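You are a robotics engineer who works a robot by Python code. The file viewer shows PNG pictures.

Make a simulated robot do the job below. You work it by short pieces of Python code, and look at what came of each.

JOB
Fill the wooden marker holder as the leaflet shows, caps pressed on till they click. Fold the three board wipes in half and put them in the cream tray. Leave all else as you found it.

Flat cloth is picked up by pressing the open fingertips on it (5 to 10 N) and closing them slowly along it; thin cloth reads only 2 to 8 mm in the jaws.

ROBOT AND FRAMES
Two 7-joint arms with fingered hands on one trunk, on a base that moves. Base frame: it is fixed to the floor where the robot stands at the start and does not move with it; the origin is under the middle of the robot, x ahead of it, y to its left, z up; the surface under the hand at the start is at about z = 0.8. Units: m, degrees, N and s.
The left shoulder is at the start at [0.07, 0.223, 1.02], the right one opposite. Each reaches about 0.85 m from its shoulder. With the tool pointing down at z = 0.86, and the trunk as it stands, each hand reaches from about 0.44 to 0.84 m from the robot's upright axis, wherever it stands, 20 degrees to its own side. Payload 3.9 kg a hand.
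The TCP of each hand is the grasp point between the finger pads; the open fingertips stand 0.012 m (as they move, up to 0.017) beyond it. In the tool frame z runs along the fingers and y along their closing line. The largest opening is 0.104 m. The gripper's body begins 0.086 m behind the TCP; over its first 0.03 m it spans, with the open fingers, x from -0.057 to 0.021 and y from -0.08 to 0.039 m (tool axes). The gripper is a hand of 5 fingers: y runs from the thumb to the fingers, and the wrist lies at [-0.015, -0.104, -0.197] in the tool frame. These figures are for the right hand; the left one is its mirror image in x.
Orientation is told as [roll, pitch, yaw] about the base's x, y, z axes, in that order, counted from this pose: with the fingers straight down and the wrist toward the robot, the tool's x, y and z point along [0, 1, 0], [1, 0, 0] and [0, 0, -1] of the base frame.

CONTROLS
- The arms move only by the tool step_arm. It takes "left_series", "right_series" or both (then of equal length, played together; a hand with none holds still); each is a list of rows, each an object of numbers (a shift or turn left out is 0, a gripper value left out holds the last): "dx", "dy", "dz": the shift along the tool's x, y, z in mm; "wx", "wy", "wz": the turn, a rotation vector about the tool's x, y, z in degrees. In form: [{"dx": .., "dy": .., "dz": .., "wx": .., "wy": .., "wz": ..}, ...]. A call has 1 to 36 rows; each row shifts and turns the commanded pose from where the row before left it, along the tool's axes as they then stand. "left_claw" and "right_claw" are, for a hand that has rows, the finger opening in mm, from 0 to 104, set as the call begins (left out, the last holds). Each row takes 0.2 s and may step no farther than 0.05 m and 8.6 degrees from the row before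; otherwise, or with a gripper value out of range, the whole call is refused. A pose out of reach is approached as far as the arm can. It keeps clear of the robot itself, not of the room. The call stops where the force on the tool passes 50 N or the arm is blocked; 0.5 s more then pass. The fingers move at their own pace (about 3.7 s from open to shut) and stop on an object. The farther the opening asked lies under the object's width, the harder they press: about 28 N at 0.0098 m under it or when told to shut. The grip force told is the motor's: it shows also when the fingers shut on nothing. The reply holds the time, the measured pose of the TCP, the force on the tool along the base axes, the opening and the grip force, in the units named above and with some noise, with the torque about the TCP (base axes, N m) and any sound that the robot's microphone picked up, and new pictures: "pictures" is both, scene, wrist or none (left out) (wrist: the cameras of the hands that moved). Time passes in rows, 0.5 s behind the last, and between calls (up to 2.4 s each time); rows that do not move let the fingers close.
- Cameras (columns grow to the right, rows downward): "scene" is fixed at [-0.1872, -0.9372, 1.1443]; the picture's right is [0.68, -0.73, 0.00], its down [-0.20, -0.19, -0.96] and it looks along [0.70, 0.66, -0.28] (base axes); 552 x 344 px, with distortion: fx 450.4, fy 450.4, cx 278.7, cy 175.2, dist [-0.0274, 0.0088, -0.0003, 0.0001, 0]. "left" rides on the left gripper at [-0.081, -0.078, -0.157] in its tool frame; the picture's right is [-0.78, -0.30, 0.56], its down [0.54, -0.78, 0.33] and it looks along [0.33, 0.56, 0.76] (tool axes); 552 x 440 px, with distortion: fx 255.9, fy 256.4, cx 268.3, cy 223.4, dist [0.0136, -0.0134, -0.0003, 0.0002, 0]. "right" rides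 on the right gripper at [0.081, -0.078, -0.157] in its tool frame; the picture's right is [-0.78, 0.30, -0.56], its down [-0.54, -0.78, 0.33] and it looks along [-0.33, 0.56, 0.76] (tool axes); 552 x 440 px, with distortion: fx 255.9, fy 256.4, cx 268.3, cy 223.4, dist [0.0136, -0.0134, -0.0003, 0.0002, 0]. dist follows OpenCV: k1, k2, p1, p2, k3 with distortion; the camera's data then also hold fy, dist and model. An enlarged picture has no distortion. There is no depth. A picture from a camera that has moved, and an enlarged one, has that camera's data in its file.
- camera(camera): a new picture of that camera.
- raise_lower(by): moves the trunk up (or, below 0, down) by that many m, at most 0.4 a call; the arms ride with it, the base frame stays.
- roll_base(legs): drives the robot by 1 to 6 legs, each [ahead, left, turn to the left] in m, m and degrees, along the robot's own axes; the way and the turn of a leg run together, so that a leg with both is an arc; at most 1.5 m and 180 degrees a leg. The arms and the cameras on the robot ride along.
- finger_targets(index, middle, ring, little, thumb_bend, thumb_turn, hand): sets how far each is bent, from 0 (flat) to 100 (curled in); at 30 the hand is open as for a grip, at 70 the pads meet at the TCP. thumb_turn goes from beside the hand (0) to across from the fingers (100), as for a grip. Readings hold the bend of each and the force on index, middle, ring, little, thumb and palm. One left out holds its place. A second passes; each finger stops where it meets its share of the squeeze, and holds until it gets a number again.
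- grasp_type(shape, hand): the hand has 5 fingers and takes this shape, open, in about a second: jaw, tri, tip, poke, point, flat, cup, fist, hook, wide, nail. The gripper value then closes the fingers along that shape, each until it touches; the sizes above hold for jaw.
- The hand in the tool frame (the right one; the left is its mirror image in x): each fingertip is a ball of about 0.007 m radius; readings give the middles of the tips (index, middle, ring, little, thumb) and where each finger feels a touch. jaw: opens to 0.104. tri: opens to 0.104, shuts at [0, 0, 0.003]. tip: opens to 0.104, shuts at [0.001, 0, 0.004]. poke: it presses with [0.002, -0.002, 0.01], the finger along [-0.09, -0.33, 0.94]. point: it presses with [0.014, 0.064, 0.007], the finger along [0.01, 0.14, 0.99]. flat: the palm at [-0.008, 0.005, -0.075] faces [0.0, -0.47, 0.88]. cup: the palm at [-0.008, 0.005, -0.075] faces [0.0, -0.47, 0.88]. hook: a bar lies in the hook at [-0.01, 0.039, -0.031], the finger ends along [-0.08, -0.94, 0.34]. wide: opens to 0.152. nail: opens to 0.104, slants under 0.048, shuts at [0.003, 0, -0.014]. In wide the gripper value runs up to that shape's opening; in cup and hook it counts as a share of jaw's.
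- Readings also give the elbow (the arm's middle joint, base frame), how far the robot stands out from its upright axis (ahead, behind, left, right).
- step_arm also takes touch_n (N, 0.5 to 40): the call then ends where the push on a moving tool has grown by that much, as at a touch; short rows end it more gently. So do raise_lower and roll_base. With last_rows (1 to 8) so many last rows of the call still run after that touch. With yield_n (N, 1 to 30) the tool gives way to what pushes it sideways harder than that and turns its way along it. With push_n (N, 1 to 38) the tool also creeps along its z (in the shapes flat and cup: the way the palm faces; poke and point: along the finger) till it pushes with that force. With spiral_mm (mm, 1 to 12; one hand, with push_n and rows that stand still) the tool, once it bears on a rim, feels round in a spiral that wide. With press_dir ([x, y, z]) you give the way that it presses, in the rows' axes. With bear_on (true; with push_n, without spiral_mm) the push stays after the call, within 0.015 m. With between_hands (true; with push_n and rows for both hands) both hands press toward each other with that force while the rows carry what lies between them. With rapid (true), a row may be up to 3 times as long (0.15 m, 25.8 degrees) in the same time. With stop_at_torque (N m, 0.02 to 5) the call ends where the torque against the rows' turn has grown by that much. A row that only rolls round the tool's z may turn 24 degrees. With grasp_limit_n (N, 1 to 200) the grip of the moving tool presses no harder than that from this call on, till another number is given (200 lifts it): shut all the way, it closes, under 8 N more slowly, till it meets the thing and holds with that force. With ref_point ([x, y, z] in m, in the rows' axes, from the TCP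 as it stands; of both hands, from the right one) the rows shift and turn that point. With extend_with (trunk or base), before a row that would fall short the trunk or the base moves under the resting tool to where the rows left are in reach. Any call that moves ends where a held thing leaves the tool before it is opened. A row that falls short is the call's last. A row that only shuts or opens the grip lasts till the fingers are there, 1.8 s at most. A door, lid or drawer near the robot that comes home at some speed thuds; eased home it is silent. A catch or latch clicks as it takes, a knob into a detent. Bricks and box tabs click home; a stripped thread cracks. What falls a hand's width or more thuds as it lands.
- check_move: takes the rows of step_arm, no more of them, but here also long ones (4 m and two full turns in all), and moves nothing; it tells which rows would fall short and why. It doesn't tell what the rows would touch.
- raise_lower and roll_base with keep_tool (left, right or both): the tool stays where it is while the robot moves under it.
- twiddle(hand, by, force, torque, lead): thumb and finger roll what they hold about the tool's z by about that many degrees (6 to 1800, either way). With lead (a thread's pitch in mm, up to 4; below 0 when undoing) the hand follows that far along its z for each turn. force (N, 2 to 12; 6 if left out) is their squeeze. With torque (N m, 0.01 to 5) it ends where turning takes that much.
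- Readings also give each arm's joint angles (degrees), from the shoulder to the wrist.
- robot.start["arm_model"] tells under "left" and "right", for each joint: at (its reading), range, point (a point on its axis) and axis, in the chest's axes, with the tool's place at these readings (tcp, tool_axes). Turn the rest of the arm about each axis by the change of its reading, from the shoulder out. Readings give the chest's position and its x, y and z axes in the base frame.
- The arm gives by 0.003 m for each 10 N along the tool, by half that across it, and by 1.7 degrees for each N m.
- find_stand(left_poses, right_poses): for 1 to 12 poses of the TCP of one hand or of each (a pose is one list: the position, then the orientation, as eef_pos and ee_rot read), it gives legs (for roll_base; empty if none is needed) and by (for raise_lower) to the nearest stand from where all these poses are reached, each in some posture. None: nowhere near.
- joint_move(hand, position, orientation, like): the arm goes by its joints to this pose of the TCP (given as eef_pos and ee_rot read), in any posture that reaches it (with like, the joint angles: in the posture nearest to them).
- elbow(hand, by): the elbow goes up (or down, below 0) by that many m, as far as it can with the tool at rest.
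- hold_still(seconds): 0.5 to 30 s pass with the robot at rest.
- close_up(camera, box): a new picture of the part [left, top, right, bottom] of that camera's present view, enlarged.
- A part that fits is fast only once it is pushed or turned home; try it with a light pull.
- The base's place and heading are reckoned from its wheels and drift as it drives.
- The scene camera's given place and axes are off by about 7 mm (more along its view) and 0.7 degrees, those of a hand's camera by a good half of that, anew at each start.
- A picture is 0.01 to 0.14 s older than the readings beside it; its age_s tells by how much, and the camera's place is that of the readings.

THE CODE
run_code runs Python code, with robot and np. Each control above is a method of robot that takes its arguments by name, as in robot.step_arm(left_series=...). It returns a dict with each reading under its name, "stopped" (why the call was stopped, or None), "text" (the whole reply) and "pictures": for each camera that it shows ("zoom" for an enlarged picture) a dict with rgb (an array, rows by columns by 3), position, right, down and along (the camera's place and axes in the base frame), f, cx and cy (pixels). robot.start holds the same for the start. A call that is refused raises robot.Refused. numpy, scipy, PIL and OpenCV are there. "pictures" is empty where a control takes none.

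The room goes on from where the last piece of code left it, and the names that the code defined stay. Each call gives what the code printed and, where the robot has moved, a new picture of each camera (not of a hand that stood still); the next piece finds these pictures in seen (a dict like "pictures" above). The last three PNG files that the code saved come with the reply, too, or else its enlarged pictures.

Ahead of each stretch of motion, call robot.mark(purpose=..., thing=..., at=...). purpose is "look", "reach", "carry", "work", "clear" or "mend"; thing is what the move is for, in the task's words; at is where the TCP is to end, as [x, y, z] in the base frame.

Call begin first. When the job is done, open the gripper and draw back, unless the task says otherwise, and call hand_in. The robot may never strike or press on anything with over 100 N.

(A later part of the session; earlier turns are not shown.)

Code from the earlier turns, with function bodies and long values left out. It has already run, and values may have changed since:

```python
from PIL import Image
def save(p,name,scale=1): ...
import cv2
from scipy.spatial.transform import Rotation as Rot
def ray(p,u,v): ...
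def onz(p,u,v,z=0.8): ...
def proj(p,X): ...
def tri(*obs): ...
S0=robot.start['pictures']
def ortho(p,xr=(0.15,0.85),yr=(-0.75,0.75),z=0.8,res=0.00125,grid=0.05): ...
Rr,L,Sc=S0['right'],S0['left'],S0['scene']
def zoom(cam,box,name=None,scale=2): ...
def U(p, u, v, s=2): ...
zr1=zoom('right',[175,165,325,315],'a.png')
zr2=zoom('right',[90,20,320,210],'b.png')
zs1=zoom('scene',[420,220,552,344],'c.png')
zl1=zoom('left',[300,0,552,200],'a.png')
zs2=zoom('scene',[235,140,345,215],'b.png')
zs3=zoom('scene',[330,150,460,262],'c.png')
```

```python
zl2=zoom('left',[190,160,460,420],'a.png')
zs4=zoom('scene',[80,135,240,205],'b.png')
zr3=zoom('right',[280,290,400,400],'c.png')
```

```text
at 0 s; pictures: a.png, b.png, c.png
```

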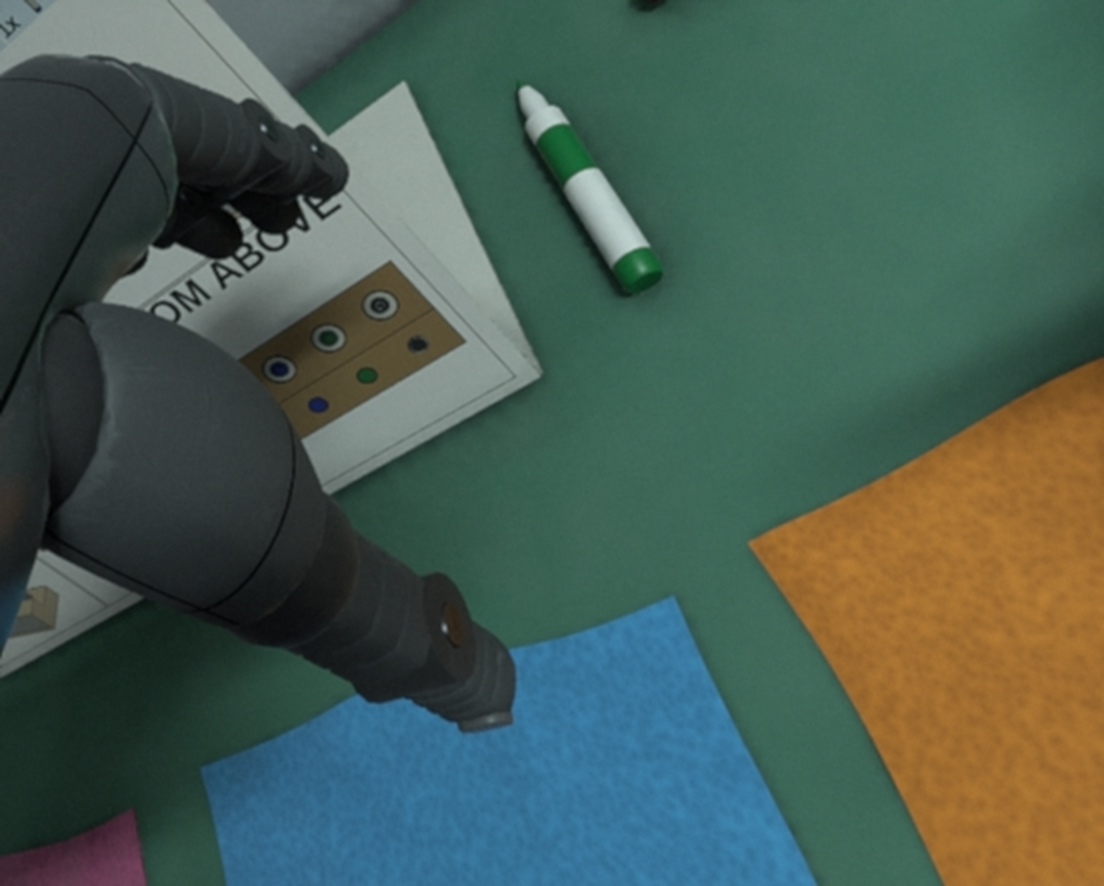

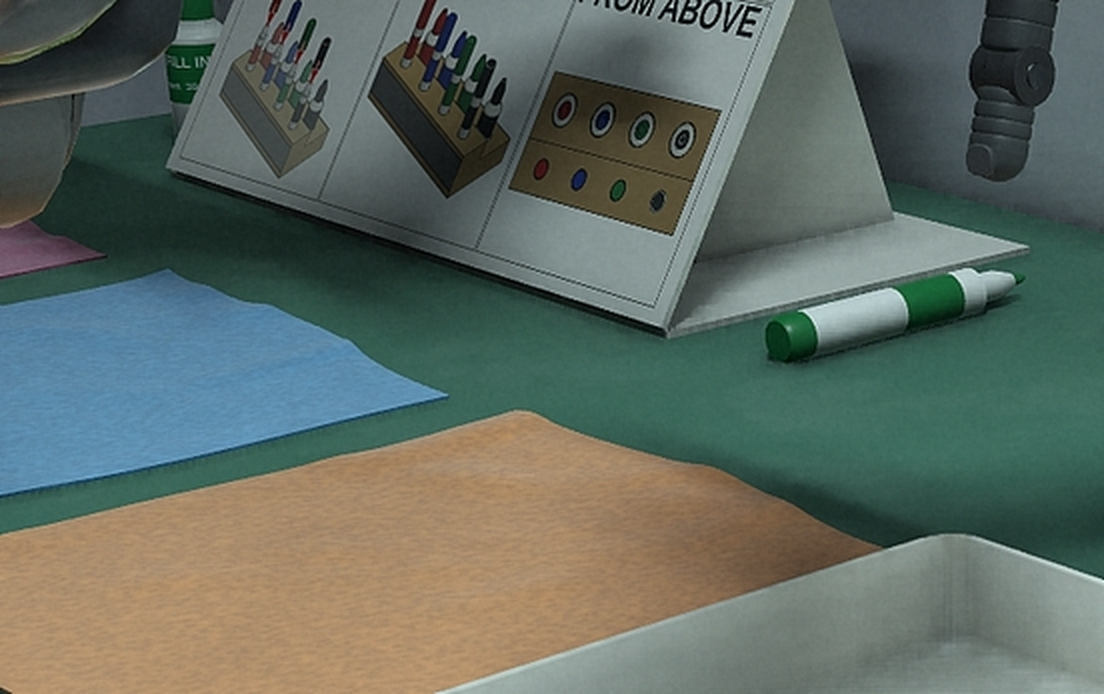

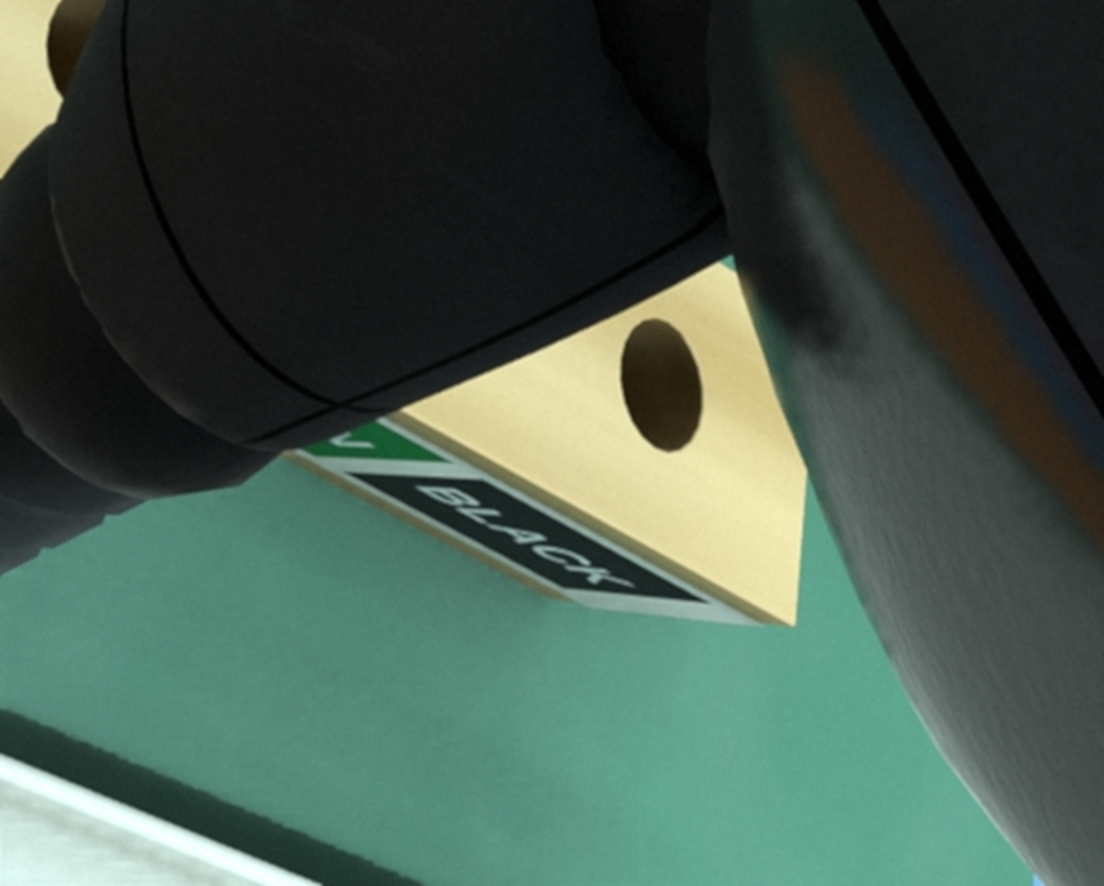

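```python
from scipy.optimize import least_squares
CORR={'scene':np.zeros(6),'right':np.zeros(6),'left':np.zeros(6)}
def corr(p,cam,c=None):
    c=CORR[cam] if c is None else c
    A=np.stack([p['right'],p['down'],p['along']],1).astype(float)
    u,_,vt=np.linalg.svd(A);A=u@vt
    B=A@Rot.from_rotvec(np.radians(c[:3])).as_matrix()
    q=dict(p);q['position']=np.array(p['position'])+A@c[3:]/1000
    q['right'],q['down'],q['along']=B.T
    return q
OBS=[] # name, cam, pic,u,v,sigma(px in pic)
def ob(name,cam,p,u,v,s=2,sig=1.0):
    _,uu,vv=U(p,u,v,s);OBS.append((name,cam,p,uu,vv,sig))
for n,l in {
 'rtip':[('right',zr2,494,499),('left',zl1,559,484),('scene',zs2,444,315)],
 'rcap':[('right',zr1,265,108),('left',zl1,997,455),('scene',zs2,333,315)],
 'gcap':[('right',zr2,342,108),('left',zl1,205,517),('scene',zs2,348,107)],
 'bbot':[('right',zr2,977,511),('scene',zs2,898,59)],
 'hFL':[('right',zr1,273,655),('scene',zs2,160,401)],
 'hML':[('right',zr1,390,421),('scene',zs2,322,350)],
 'hBL':[('right',zr1,465,219),('scene',zs2,520,389)],
 'mh_r':[('right',zr1,504,630),('scene',zs2,363,411)],
 'mh_k':[('right',zr3,662,385),('scene',zs3,254,353)],
 'hFR':[('right',zr3,795,626),('scene',zs3,317,413)],
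 'hFRb':[('right',zr3,553,598),('scene',zs3,307,594)],
 'gtip':[('left',zl1,67,811),('scene',zs4,1025,276)],
 'lfFR':[('left',zl2,541,374),('scene',zs4,667,332)],
 'lfBR':[('left',zl2,404,81),('scene',zs4,1029,247)],
 'wbFR':[('left',zl2,675,597),('scene',zs4,448,396)],
 'wbFL':[('left',zl2,201,768),('scene',zs4,169,269)],
 'wpFR':[('left',zl2,133,810),('scene',zs4,106,256)],
 'd1':[('left',zl2,318,405),('scene',zs4,579,180)],
 'd2':[('left',zl2,367,375),('scene',zs4,618,190)],
 'd3':[('left',zl2,418,344),('scene',zs4,657,201)],
}.items():
    for cam,p,u,v in l: ob(n,cam,p,u,v)
def bundle(OBS,extra=None,verbose=True):
    names=sorted(set(o[0] for o in OBS))
    X0=[]
    for n in names:
        l=[(corr(o[2],o[1]),o[3],o[4]) for o in OBS if o[0]==n]
        X0.append(tri(*l)[0] if len(l)>1 else onz(*l[0],0.82))
    cams=['scene','right','left']
    x0=np.concatenate([CORR[c] for c in cams]+[np.array(X0).ravel()*1000])
    def res(x):
        C={c:x[6*i:6*i+6] for i,c in enumerate(cams)};P=dict(zip(names,x[18:].reshape(-1,3)/1000))
        r=[];cache={}
        for n,cam,p,u,v,s in OBS:
            if id(p) not in cache: cache[id(p)]=corr(p,cam,C[cam])
            r+=list((proj(cache[id(p)],P[n])[0]-[u,v])/s)
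        r+=list(C['scene']/[.5,.5,.5,5,5,9])+list(C['right']/[.3,.3,.3,3,3,4])+list(C['left']/[.3,.3,.3,3,3,4])
        if extra: r+=list(extra(P))
        return np.array(r)
    s=least_squares(res,x0,loss='soft_l1',f_scale=2)
    for i,c in enumerate(cams): CORR[c]=s.x[6*i:6*i+6].copy()
    P=dict(zip(names,s.x[18:].reshape(-1,3)/1000))
    if verbose:
        print(CORR)
        for n in names: print(n,P[n],[ (o[1][0],np.round(s.fun[2*i:2*i+2],1).tolist()) for i,o in enumerate(OBS) if o[0]==n])
    return P
def ex(P):
    zt=P['hFRb'][2]
    return [(P['hFL'][2]-P['hFR'][2])/.0003,(P['hML'][2]-P['hFR'][2])/.0003,(P['mh_r'][2]-P['hFR'][2])/.0003,(P['mh_k'][2]-P['hFR'][2])/.0003,
      (P['rcap'][2]-P['gcap'][2])/.0004,(P['rtip'][2]-P['gtip'][2])/.0005,(P['wbFR'][2]-zt-.002)/.001,(P['wbFL'][2]-zt-.002)/.001,(P['wpFR'][2]-zt-.002)/.001,(P['rtip'][2]-zt-.009)/.001,
      (P['hFR'][0]-P['hFRb'][0])/.0005,(P['hFR'][1]-P['hFRb'][1])/.0005,(zt-.8)/.005]
P=bundle(OBS,ex)
```

```text
{'scene': array([-0.5941, -0.1516,  0.0632, -0.9585,  1.1713,  4.3771]), 'right': array([ 0.093 , -0.1125,  0.0608,  1.4254,  0.1858,  1.4594]), 'left': array([ 0.1155,  0.0234,  0.0025, -1.0698,  0.7767, -1.4416])}
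bbot [ 0.6706 -0.2922  0.8925] [('r', [0.2, -0.1]), ('s', [-0.1, 0.2])]
d1 [0.5152 0.1823 0.8458] [('l', [0.0, -0.0]), ('s', [-0.0, 0.0])]
d2 [0.515  0.1529 0.8463] [('l', [-0.0, 0.1]), ('s', [0.1, -0.0])]
d3 [0.5147 0.124  0.8464] [('l', [-0.0, 0.4]), ('s', [0.3, -0.1])]
gcap [ 0.688  -0.0725  0.8395] [('r', [-0.2, -0.2]), ('l', [0.1, -0.4]), ('s', [-0.1, 0.3])]
gtip [0.633  0.0337 0.8074] [('l', [-0.1, -0.1]), ('s', [-0.0, 0.4])]
hBL [ 0.5431 -0.2747  0.828 ] [('r', [-0.3, 0.1]), ('s', [0.3, -0.2])]
hFL [ 0.4225 -0.2739  0.8532] [('r', [0.2, -0.0]), ('s', [-0.3, -0.1])]
hFR [ 0.4221 -0.5457  0.8533] [('r', [-0.0, -0.1]), ('s', [-0.0, -0.1])]
hFRb [ 0.4222 -0.5456  0.7986] [('r', [-0.2, 0.2]), ('s', [0.2, 0.1])]
hML [ 0.4743 -0.274   0.8533] [('r', [0.1, -0.1]), ('s', [-0.2, 0.3])]
lfBR [0.6854 0.0917 0.8006] [('l', [0.1, 0.4]), ('s', [0.3, -0.2])]
lfFR [0.4929 0.0915 0.8012] [('l', [0.0, -0.4]), ('s', [-0.3, 0.1])]
mh_k [ 0.448  -0.5067  0.8533] [('r', [0.0, -0.0]), ('s', [-0.1, 0.2])]
mh_r [ 0.4485 -0.3129  0.8533] [('r', [-0.2, 0.1]), ('s', [0.2, -0.1])]
rcap [ 0.5292 -0.223   0.8395] [('r', [0.4, 0.0]), ('l', [-0.1, 0.1]), ('s', [-0.3, 0.0])]
rtip [ 0.6273 -0.1695  0.8073] [('r', [-0.2, 0.2]), ('l', [0.0, -0.2]), ('s', [-0.0, -0.4])]
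wbFL [0.4027 0.3321 0.8013] [('l', [-0.2, -0.2]), ('s', [-0.1, 0.7])]
wbFR [0.3888 0.0815 0.8002] [('l', [0.0, 0.6]), ('s', [0.6, -0.4])]
wpFR [0.3979 0.3817 0.8003] [('l', [0.2, -0.2]), ('s', [-0.2, -0.4])]
at 0 s; pictures: none, as the robot has not moved
```

```python
ZT=0.7986
def OZ(cam,p,u,v,z,s=2):
    _,a,b=U(p,u,v,s);return onz(corr(p,cam),a,b,z)
def circ(cam,p,pts,z):
    Q=np.array([OZ(cam,p,u,v,z) for u,v in pts])[:,:2]
    A=np.c_[2*Q,np.ones(len(Q))];s=np.linalg.lstsq(A,(Q**2).sum(1),rcond=None)[0]
    return s[:2],2*np.sqrt(s[2]+s[0]**2+s[1]**2)
print('marker hole',circ('right',zr1,[(457,627),(503,576),(552,633),(508,684)],.8533))
print('bottle hole r',circ('right',zr1,[(480,410),(537,349),(612,428),(556,494)],.828))
print('bottle hole b',circ('right',zr1,[(699,545),(747,489),(815,570),(767,630)],.828))
print('cap top',circ('right',zr1,[(222,103),(258,69),(308,115),(270,148)],.8395))
for z in (.803,.805,.807,.809): print('hole floor',z,circ('right',zr1,[(493,379),(540,397),(564,440),(560,475)],z))
print('blue bottle',OZ('scene',zs2,898,59,.8925),'red bottle',OZ('scene',zs3,345,39,.8925))
print('blue cap',OZ('scene',zs3,560,199,.8395),'black cap',OZ('scene',zs3,858,514,.8395))
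print('black tip',OZ('scene',zs3,653,462,.8075),'black tail',OZ('scene',zs3,868,357,.8075))
print('blue tip',OZ('right',zr1,879,432,.8075),'blue tail',OZ('right',zr1,531,158,.8075),OZ('left',zl1,1039,280,.8075))
print('red tail',OZ('right',zr2,113,182,.8075),OZ('left',zl1,222,700,.8075))
print('green tail',OZ('left',zl2,645,279,.8075),OZ('scene',zs4,779,341,.8075))
# widths via scene camera
def width(cam,p,u1,v1,u2,v2,X):
    q=corr(p,cam);a=ray(*U(q,u1,v1))[1];b=ray(*U(q,u2,v2))[1]
    return np.linalg.norm(X-q['position'])*np.linalg.norm(a-b)
def height(cam,p,u,v,X):
    q=corr(p,cam);o,r=ray(*U(q,u,v));t=((X[:2]-o[:2])@r[:2])/(r[:2]@r[:2]);return o[2]+t*r[2]
B=P['bbot']
print('bottle d',width('scene',zs2,831,260,955,260,B-[0,0,.05]),'neck d',width('scene',zs2,861,140,932,140,B-[0,0,.02]))
print('heights',[height('scene',zs2,895,v,B) for v in (59,105,165,198,210,402)])
print('cap d',width('scene',zs2,315,170,382,170,P['gcap']-[0,0,.02]))
print('marker d',width('right',zr2,277,357,313,311,np.array([.63,-.1,.8075])),'nose d',width('right',zr2,408,456,432,421,np.array([.628,-.145,.8075])))
for nm,(u,v) in dict(tail=(113,182),band0=(295,334),band1=(379,400),shoulder=(416,436),nose=(474,485),tip=(494,499)).items(): print(nm,OZ('right',zr2,u,v,.8075))
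zs5=zoom('scene',[80,100,140,145],'a.png')
zs6=zoom('scene',[120,180,370,330],'b.png')
print(zs5['f'])
```

```text
marker hole (array([ 0.4488, -0.3131]), np.float64(0.021097739567680768))
bottle hole r (array([ 0.5094, -0.3135]), np.float64(0.03502952132742962))
bottle hole b (array([ 0.5091, -0.378 ]), np.float64(0.03528887626290211))
cap top (array([ 0.5292, -0.223 ]), np.float64(0.01878192109848415))
hole floor 0.803 (array([ 0.5133, -0.3151]), np.float64(0.032255399964521134))
hole floor 0.805 (array([ 0.5122, -0.3145]), np.float64(0.03204858163232072))
hole floor 0.807 (array([ 0.511 , -0.3138]), np.float64(0.03184176330004639))
hole floor 0.809 (array([ 0.5099, -0.3131]), np.float64(0.03163494496783443))
blue bottle [ 0.671  -0.292   0.8925] red bottle [ 0.6455 -0.4063  0.8925]
blue cap [ 0.6799 -0.4773  0.8395] black cap [ 0.4887 -0.6708  0.8395]
black tip [ 0.5546 -0.5811  0.8075] black tail [ 0.6854 -0.5913  0.8075]
blue tip [ 0.5793 -0.4161  0.8075] blue tail [ 0.5867 -0.2879  0.8075] [ 0.5881 -0.2867  0.8075]
red tail [ 0.6364 -0.0385  0.8075] [ 0.634  -0.0397  0.8075]
green tail [0.5047 0.0296 0.8075] [0.5031 0.0295 0.8075]
bottle d 0.03273539794820876 neck d 0.01859570202867482
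heights [np.float64(0.8925685948112114), np.float64(0.8801814602456112), np.float64(0.8639024490760757), np.float64(0.8548896037959636), np.float64(0.8516016783500855), np.float64(0.7982183529407076)]
cap d 0.020405194536897327
marker d 0.017582993565455694 nose d 0.013204277849352703
tail [ 0.6364 -0.0385  0.8075]
band0 [ 0.6321 -0.0978  0.8075]
band1 [ 0.6314 -0.1264  0.8075]
shoulder [ 0.6286 -0.1408  0.8075]
nose [ 0.6269 -0.1625  0.8075]
tip [ 0.6273 -0.1696  0.8075]
3444.1
at 0 s; pictures: a.png, b.png
```

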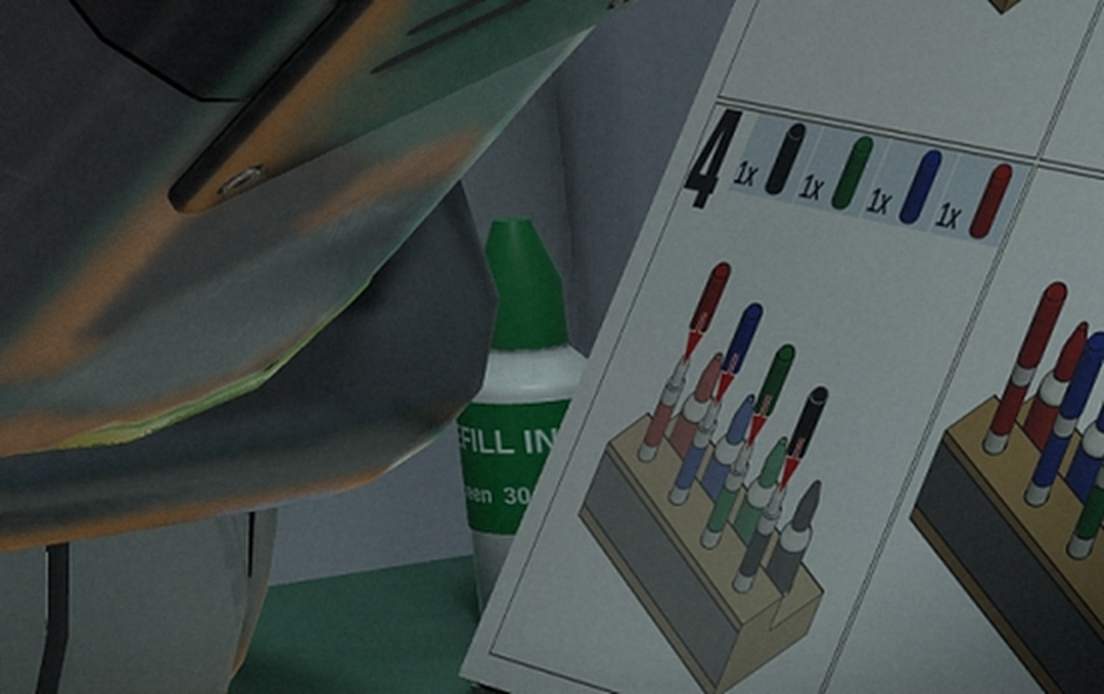

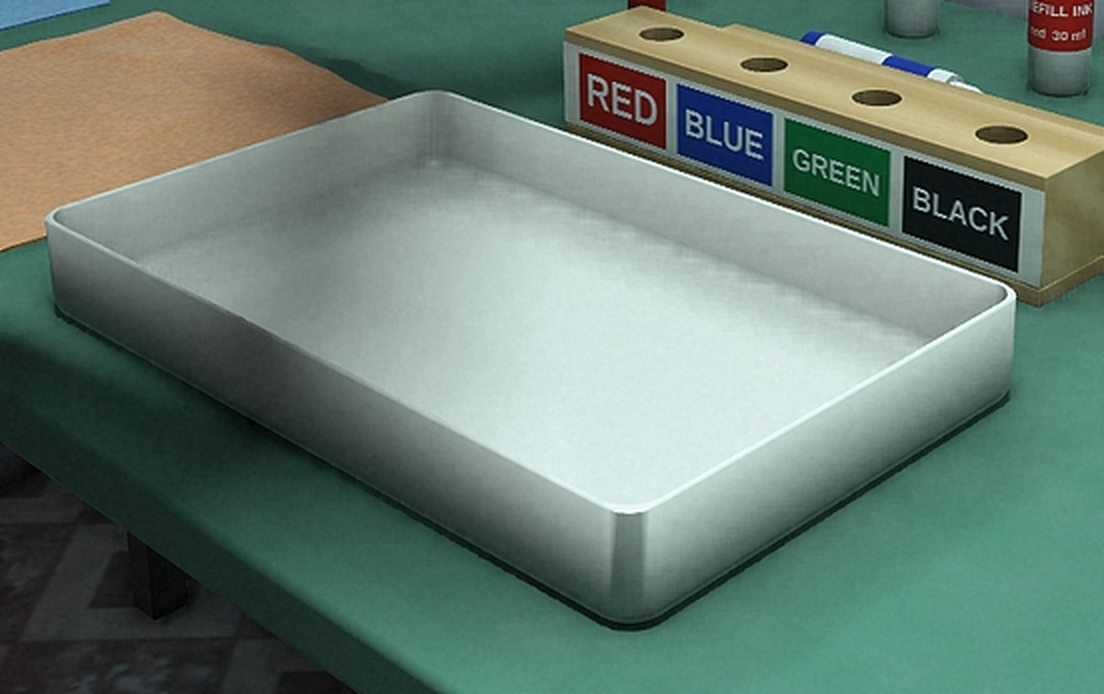

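```python
print('green bottle',OZ('scene',zs5,510,221,.8925),OZ('scene',zs5,520,405,.8516),OZ('scene',zs5,520,533,.8222))
print('blue label bottom',height('scene',zs2,893,331,B-[.012,.011,0]),height('scene',zs2,893,220,B-[.012,.011,0]))
q=corr(zs5,'scene');o,r1=ray(*U(q,510,221));o,r2=ray(*U(q,515,533))
for d in (1.55,1.6,1.65,1.7,1.75): print(d,o+r1*d,o+r2*(d-.016), (o+r1*d)[2]-(o+r2*(d-.016))[2])
print('leaflet FL',OZ('scene',zs4,167,169,.802))
for z in (.835,.84,.845): print(z,[OZ('scene',zs6,u,v,z) for u,v in [(42,214),(432,88),(1021,290),(630,520)]], [OZ('right',S0['right'],u,v,z) for u,v in [(300,672),(748,850)]])
print([OZ('scene',zs6,u,v,ZT) for u,v in [(55,318),(630,634),(1012,400)]])
print('table front',OZ('scene',zs6,0,350,ZT),OZ('scene',zs6,500,660,ZT))
print('wall',OZ('scene',zs3,600,268,ZT),OZ('scene',zs2,0,105,ZT),'right edge',OZ('scene',zs1,810,10,ZT),OZ('scene',zs1,60,665,ZT))
print('leaflet top right',tri(U(corr(S0['left'],'left'),340,203),(corr(S0['scene'],'scene'),193.0+20.6,68.5)))
Image.fromarray(ortho(corr(S0['scene'],'scene'),xr=(0.05,0.85),yr=(-0.8,0.9),z=ZT,res=.0014)).save('a.png')
```

```text
green bottle [0.5422 0.5696 0.8925] [0.5371 0.5643 0.8516] [0.5343 0.5655 0.8222]
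blue label bottom 0.8230185061832219 0.8532819988523828
1.55 [0.4825 0.4462 0.913 ] [0.4657 0.4248 0.8524] 0.06060051326060689
1.6 [0.5041 0.4907 0.9056] [0.4869 0.4691 0.8429] 0.06265279895938136
1.65 [0.5256 0.5352 0.8982] [0.5081 0.5133 0.8335] 0.06470508465815583
1.7 [0.5471 0.5797 0.8908] [0.5293 0.5576 0.8241] 0.0667573703569303
1.75 [0.5687 0.6242 0.8834] [0.5505 0.6019 0.8146] 0.06880965605570477
leaflet FL [0.494  0.5178 0.802 ]
0.835 [array([ 0.1606, -0.254 ,  0.835 ]), array([ 0.3591, -0.2512,  0.835 ]), array([ 0.3647, -0.5742,  0.835 ]), array([ 0.1624, -0.5791,  0.835 ])] [array([ 0.355 , -0.2584,  0.835 ]), array([ 0.3612, -0.5852,  0.835 ])]
0.84 [array([ 0.155, -0.265,  0.84 ]), array([ 0.3503, -0.2623,  0.84  ]), array([ 0.3557, -0.58  ,  0.84  ]), array([ 0.1567, -0.5849,  0.84  ])] [array([ 0.3547, -0.2575,  0.84  ]), array([ 0.3608, -0.5785,  0.84  ])]
0.845 [array([ 0.1493, -0.2761,  0.845 ]), array([ 0.3414, -0.2735,  0.845 ]), array([ 0.3468, -0.5859,  0.845 ]), array([ 0.1511, -0.5907,  0.845 ])] [array([ 0.3543, -0.2566,  0.845 ]), array([ 0.3603, -0.5717,  0.845 ])]
[array([ 0.1528, -0.2709,  0.7986]), array([ 0.1608, -0.5801,  0.7986]), array([ 0.3521, -0.5809,  0.7986])]
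table front [ 0.1248 -0.2803  0.7986] [ 0.127  -0.5618  0.7986]
wall [ 0.7306 -0.4692  0.7986] [0.7273 0.135  0.7986] right edge [ 0.7149 -0.7008  0.7986] [ 0.2207 -0.7023  0.7986]
leaflet top right (array([0.6398, 0.0911, 1.0641]), [1.9, 1.9])
at 0 s; pictures: a.png
```

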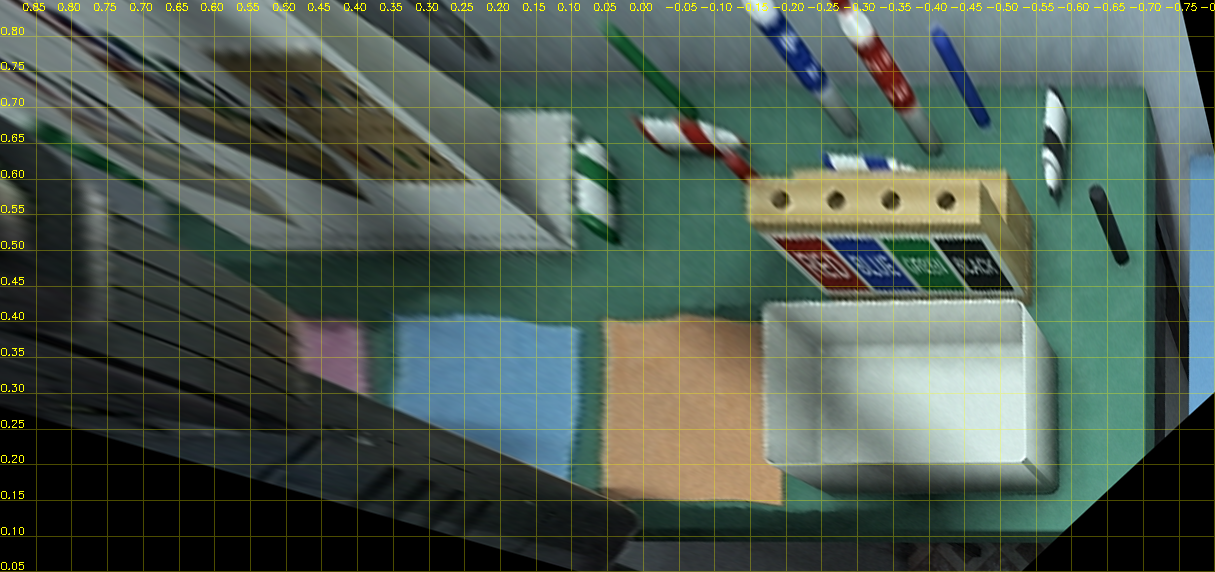

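```python
R0=np.array([[0,1,0],[1,0,0],[0,0,-1.]]).T
def RofE(e): return Rot.from_euler('xyz',e,degrees=True).as_matrix()@R0
def EofR(R): return Rot.from_matrix(R@R0.T).as_euler('xyz',degrees=True)
ST=dict(robot.start)
def pose(h,s=None):
    s=ST if s is None else s
    return np.array(s[h+'_eef_pos'],float),RofE(s[h+'_ee_rot'])
AM=robot.start['arm_model']
def fk(h,q,chest=None):
    m=AM[h];T=np.eye(4);pts=[];axs=[]
    for i in range(7):
        a=np.array(m['axis'][i]);a=a/np.linalg.norm(a);p=np.array(m['point'][i])
        pts.append(T[:3,:3]@p+T[:3,3]);axs.append(T[:3,:3]@a)
        R=Rot.from_rotvec(a*np.radians(q[i]-m['at'][i])).as_matrix()
        M=np.eye(4);M[:3,:3]=R;M[:3,3]=p-R@p;T=T@M
    tp=T[:3,:3]@np.array(m['tcp'])+T[:3,3];tR=T[:3,:3]@np.array(m['tool_axes']).T
    cp,cR=chest if chest is not None else (np.array(ST['chest position']),np.array(ST['chest axes']).T)
    return cp+cR@tp,cR@tR,np.array(pts)@cR.T+cp,np.array(axs)@cR.T
for h in ('left','right'):
    a=fk(h,ST[h+'_joint angles']);print(a[0],EofR(a[1]),a[2], (a[2]-a[0])@a[1])
zh=zoom('scene',[150,0,310,150],'a.png')
p,R=pose('right')
im=cv2.resize(zh['rgb'],None,fx=2,fy=2,interpolation=cv2.INTER_CUBIC)
im=np.clip((im/255.)**0.6*255,0,255).astype('u1')
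q=corr(zh,'scene')
for z in np.arange(0,-.2,-.02):
    for y in np.arange(-.12,.09,.02):
        u,v=proj(q,p+R@[0,y,z])[0]*2+.5
        cv2.circle(im,(int(u),int(v)),2,(255,0,0) if abs(y)<1e-6 or z==0 else (255,255,0),-1)
for t in ST['right_fingertips']:
    u,v=proj(q,p+R@np.array(t))[0]*2+.5;cv2.circle(im,(int(u),int(v)),4,(0,255,0),1)
u,v=proj(q,p+R@np.array([.081,-.078,-.157]))[0]*2+.5;cv2.circle(im,(int(u),int(v)),6,(0,255,255),2)
Image.fromarray(im).save('a.png')
```

```text
[0.4306 0.0677 1.017 ] [0.0129 0.0024 0.099 ] [[0.0696 0.1535 1.02  ]
 [0.0696 0.223  1.02  ]
 [0.1423 0.2754 1.0603]
 [0.3198 0.3809 1.1621]
 [0.3332 0.286  1.1863]
 [0.3262 0.0824 1.2143]
 [0.3593 0.0825 1.1704]] [[ 0.0864 -0.3608 -0.003 ]
 [ 0.1559 -0.3607 -0.0029]
 [ 0.2082 -0.2879 -0.0432]
 [ 0.3134 -0.1102 -0.145 ]
 [ 0.2185 -0.097  -0.1692]
 [ 0.0149 -0.1044 -0.1972]
 [ 0.0149 -0.0713 -0.1533]]
[ 0.4119 -0.2876  0.9596] [0.0662 0.0209 0.1041] [[ 0.0696 -0.1535  1.02  ]
 [ 0.0696 -0.2231  1.02  ]
 [ 0.0688 -0.3096  1.0666]
 [ 0.0862 -0.5085  1.1811]
 [ 0.1658 -0.4501  1.1807]
 [ 0.3076 -0.303   1.1568]
 [ 0.3407 -0.3029  1.1129]] [[ 0.1348 -0.3421 -0.0602]
 [ 0.0652 -0.3422 -0.0602]
 [-0.0213 -0.3431 -0.1069]
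 [-0.2201 -0.3262 -0.2217]
 [-0.1618 -0.2465 -0.2212]
 [-0.015  -0.1044 -0.1972]
 [-0.0151 -0.0713 -0.1533]]
at 0 s; pictures: a.png
```

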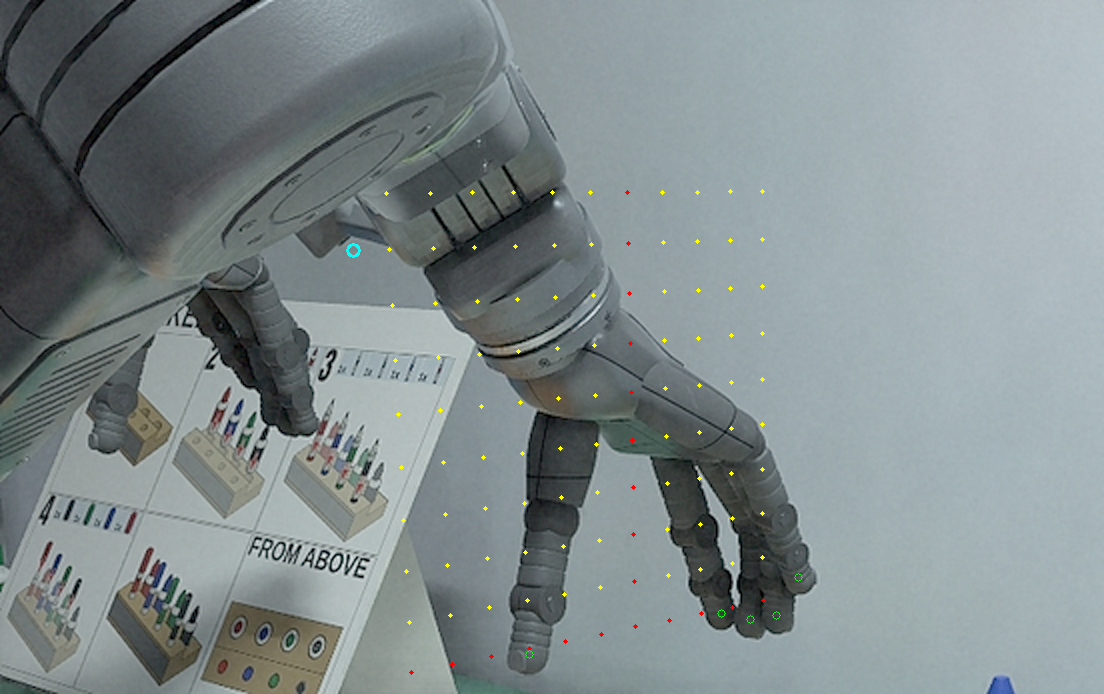

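```python
def RT(h,yaw,tilt=0,pitch=0):
    """fingers down, yaw about vertical; tilt>0: index side up (toward handshake); pitch>0: fingers point forward"""
    s=1 if h=='right' else -1
    R=Rot.from_euler('z',yaw,degrees=True).as_matrix()@R0
    return R@Rot.from_euler('y',s*tilt,degrees=True).as_matrix()@Rot.from_euler('x',-pitch,degrees=True).as_matrix()
def traj(start,wps,v=0.036,w=6.5,sm=1.6):
    """wps: (p,R[,v]) ; returns list of poses, one per row, corners rounded"""
    ps=[np.array(start[0],float)];qs=[Rot.from_matrix(start[1])];T=[0.]
    for x in wps:
        p=np.array(x[0],float);q=Rot.from_matrix(x[1]);vv=x[2] if len(x)>2 else v
        d=max(np.linalg.norm(p-ps[-1])/vv,np.degrees((qs[-1].inv()*q).magnitude())/w,1e-3)
        ps.append(p);qs.append(q);T.append(T[-1]+d)
    T=np.array(T);n=int(np.ceil(T[-1]+sm-1e-6));T*=(n-sm)/T[-1]
    from scipy.spatial.transform import Slerp
    sl=Slerp(T,Rot.concatenate(qs));ps=np.array(ps);out=[]
    for k in range(1,n+1):
        t=np.clip(np.linspace(k-sm,k,21),0,T[-1])
        out.append((np.array([np.interp(t,T,ps[:,i]).mean() for i in range(3)]),sl(t).mean().as_matrix()))
    return out
def rows(start,tr):
    p,R=start;o=[]
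    for p2,R2 in tr:
        d=R.T@(p2-p)*1000;w=np.degrees(Rot.from_matrix(R.T@R2).as_rotvec())
        o.append(dict(zip(('dx','dy','dz','wx','wy','wz'),[round(float(x),3) for x in (*d,*w)])));p,R=p2,R2
    return o
LOG=[]
def upd(r,show=True,hands=('left','right')):
    for k,v in r.items():
        if k not in('pictures','text'): ST[k]=v
    LOG.append({k:v for k,v in r.items() if k!='pictures'})
    if show:
        print('t',r.get('time'),'stopped:',r.get('stopped'),'base',r.get('robot x, y, heading'),'chest',r.get('chest position'))
        for h in hands:
            if h+'_eef_pos' in r: print(' ',h,r[h+'_eef_pos'],r[h+'_ee_rot'],'F',r[h+'_ft_force'],'T',r[h+'_wrist_torque'],'w',r[h+'_gripper_width'],'g',r[h+'_gripper_force'],'ff',r[h+'_finger forces'],'\n     q',r[h+'_joint angles'],'el',r[h+'_elbow'])
        known=set(robot.start.keys())
        ex={k:v for k,v in r.items() if k not in known}
        if ex: print('  extra',ex)
    return r
def series(left=None,right=None,v=0.036,w=6.5,sm=1.6,pad=0):
    S={}
    for h,wp in(('left',left),('right',right)):
        if wp is not None: S[h+'_series']=rows(pose(h),traj(pose(h),wp,v,w,sm)) if len(wp) else []
    n=max(len(s) for s in S.values())+pad
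    for k in S: S[k]+= [dict(dx=0.0)]*(n-len(S[k]))
    return S
def go(left=None,right=None,v=0.036,w=6.5,sm=1.6,pad=0,**kw):
    S=series(left,right,v,w,sm,pad)
    r=robot.step_arm(**S,**kw)
    return upd(r,hands=[k[:-7] for k in S])
def chk(left=None,right=None,**kw):
    S=series(left,right,**kw);print('rows',len(list(S.values())[0]));r=robot.check_move(**S);print(r['text']);return r
print(RT('right',-90,90),RT('left',90,90),RT('right',0,0,30))
r=chk(right=[([.6455,-.4063,.95],RT('right',-25)),([.6455,-.4063,.872],RT('right',-25))]);print(r.keys())
r=chk(left=[([.45,.45,1.0],RT('left',20,20)),([.54,.60,1.0],RT('left',30,20)),([.66,.60,.88],RT('left',30,30))])
```

```text
[[ 0.  0.  1.]
 [ 0. -1.  0.]
 [ 1.  0. -0.]] [[-0.  0.  1.]
 [ 0.  1. -0.]
 [-1.  0. -0.]] [[ 0.     0.866  0.5  ]
 [ 1.     0.     0.   ]
 [ 0.     0.5   -0.866]]
rows 12
every row is in reach
right fingertips at the last pose, as now bent (base frame): [[0.7, -0.424, 0.871], [0.693, -0.44, 0.87], [0.686, -0.455, 0.874], [0.678, -0.468, 0.893], [0.591, -0.38, 0.872]]
dict_keys(['stopped', 'text', 'every row is in reach', 'right fingertips at the last pose, as now bent (base frame)', 'pictures'])
rows 22
every row is in reach
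left fingertips at the last pose, as now bent (base frame): [[0.713, 0.624, 0.881], [0.707, 0.637, 0.872], [0.699, 0.652, 0.867], [0.685, 0.67, 0.876], [0.609, 0.57, 0.879]]
at 0 s; pictures: scene
```

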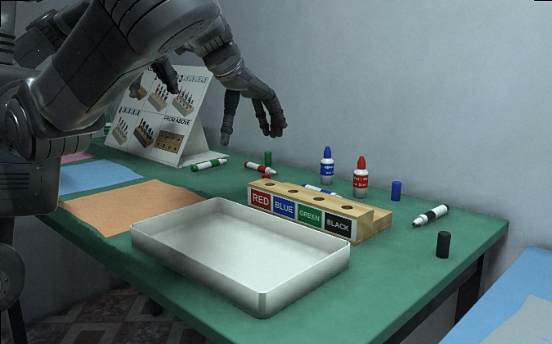

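```python
robot.mark(purpose="reach",thing="red refill bottle",at=[.6455,-.4063,.872])
r=upd(robot.grasp_type(shape="tri",hand="right"),hands=['right'])
print(r['right_fingertips'],r['right_bend'])
r=go(right=[([.60,-.385,.955],RT('right',-22)),([.6455,-.4063,.925],RT('right',-25),.025)],right_claw=46)
print(r['right_fingertips'],r['right_bend'])
print(r['text'])
```

```text
t 0.9 stopped: None base [-0.0007, -0.0011, 0.0] chest [0.0317, -0.001, 1.0277]
  right [0.4132, -0.2881, 0.9586] [0.1, 0.1, 0.1] F [0.3, -0.3, 0.2] T [0.04, 0.04, 0.03] w 0.102 g 0.0 ff [0.0, 0.1, 0.0, 0.0, 0.0, 0.1] 
     q [12.8, 118.4, 18.5, 133.5, 93.2, -59.4, 56.0] el [0.086, -0.508, 1.182]
[[0.0091, 0.0583, 0.0033], [-0.0087, 0.0587, 0.0041], [-0.0255, -0.0082, -0.0501], [-0.0368, -0.0093, -0.0559], [0.0007, -0.0594, 0.0024]] [31.0, 30.0, 92.0, 92.0, 30.0, 97.0]
t 4.3 stopped: None base [-0.0007, -0.0011, 0.0] chest [0.0327, -0.001, 1.0279]
  right [0.6445, -0.4051, 0.927] [-0.1, 0.2, -24.8] F [0.6, -0.1, 0.0] T [0.03, 0.08, 0.01] w 0.0453 g 0.0 ff [0.1, 0.0, 0.1, 0.0, 0.0, 0.0] 
     q [-32.1, 136.3, 32.8, 80.5, 95.0, -51.5, 54.9] el [0.252, -0.441, 1.184]
  extra {"right joints allow a turn about the tool's z of": [60.0, -90.0]}
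[[0.0084, 0.0302, 0.0038], [-0.0091, 0.0306, 0.0042], [-0.0249, -0.006, -0.0556], [-0.0361, -0.0082, -0.0623], [-0.0008, -0.0311, 0.0029]] [52.0, 52.0, 95.0, 96.0, 53.0, 100.0]
time: 4.3
left_eef_pos: [0.4318, 0.0669, 1.0158]
left_ee_rot: [0.1, 0.2, 0.1]
left_ft_force: [0.1, 0.0, -0.1]
left_wrist_torque: [-0.01, 0.02, 0.0]
left_gripper_width: 0.1038
left_gripper_force: 0.2
left_shape: jaw
left_bend: [30.0, 30.0, 30.0, 30.0, 30.0, 97.0]
left_finger forces: [0.0, 0.0, 0.1, 0.0, 0.0, 0.0]
left_fingertips: [[-0.0065, 0.0578, 0.0029], [0.0111, 0.0587, 0.0037], [0.028, 0.0596, 0.0002], [0.0435, 0.0573, -0.0187], [-0.0004, -0.0594, 0.0023]]
left_joint angles: [131.0, 32.3, -80.9, 120.0, 86.5, -97.6, 87.0]
left_elbow: [0.32, 0.381, 1.162]
right_eef_pos: [0.6445, -0.4051, 0.927]
right_ee_rot: [-0.1, 0.2, -24.8]
right_ft_force: [0.6, -0.1, 0.0]
right_wrist_torque: [0.03, 0.08, 0.01]
right_gripper_width: 0.0453
right_gripper_force: 0.0
right_shape: tri
right_bend: [52.0, 52.0, 95.0, 96.0, 53.0, 100.0]
right_finger forces: [0.1, 0.0, 0.1, 0.0, 0.0, 0.0]
right_fingertips: [[0.0084, 0.0302, 0.0038], [-0.0091, 0.0306, 0.0042], [-0.0249, -0.006, -0.0556], [-0.0361, -0.0082, -0.0623], [-0.0008, -0.0311, 0.0029]]
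right_joint angles: [-32.1, 136.3, 32.8, 80.5, 95.0, -51.5, 54.9]
right_elbow: [0.252, -0.441, 1.184]
right joints allow a turn about the tool's z of: [60.0, -90.0]
trunk travel left (down, up): [-0.148, 0.243]
robot x, y, heading: [-0.0007, -0.0011, 0.0]
stands out: [0.7, 0.43, 0.45, 0.52]
chest position: [0.0327, -0.001, 1.0279]
chest axes: [[0.9776, 0.0002, -0.2105], [0.0, 1.0, 0.0009], [0.2105, -0.0009, 0.9776]]
at 4 s; pictures: scene, right
```

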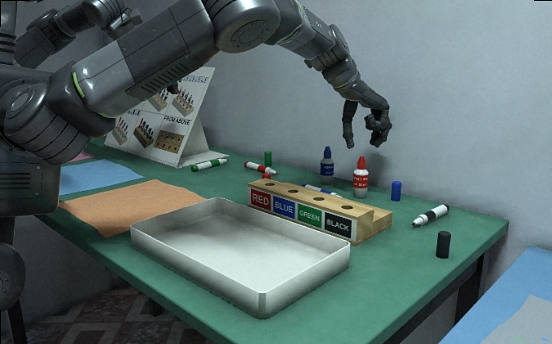

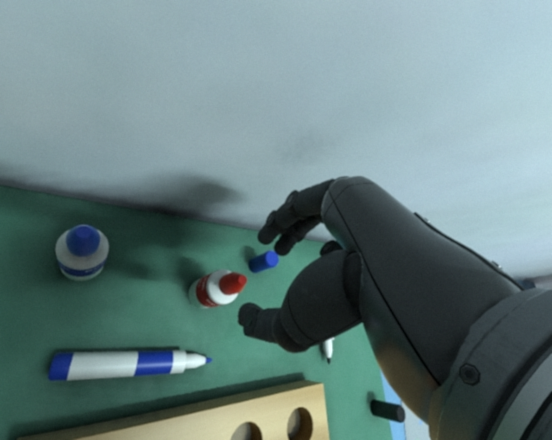

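```python
z1=zoom('right',[170,220,300,330],'a.png')
z2=zoom('right',[35,210,235,400],'b.png')
z3=zoom('right',[220,320,420,440],'c.png')
print(seen['right']['position'], pose('right')[0]+pose('right')[1]@[.081,-.078,-.157])
```

```text
[ 0.608  -0.2982  1.084 ] [ 0.6083 -0.2988  1.0841]
at 4 s; pictures: a.png, b.png, c.png
```

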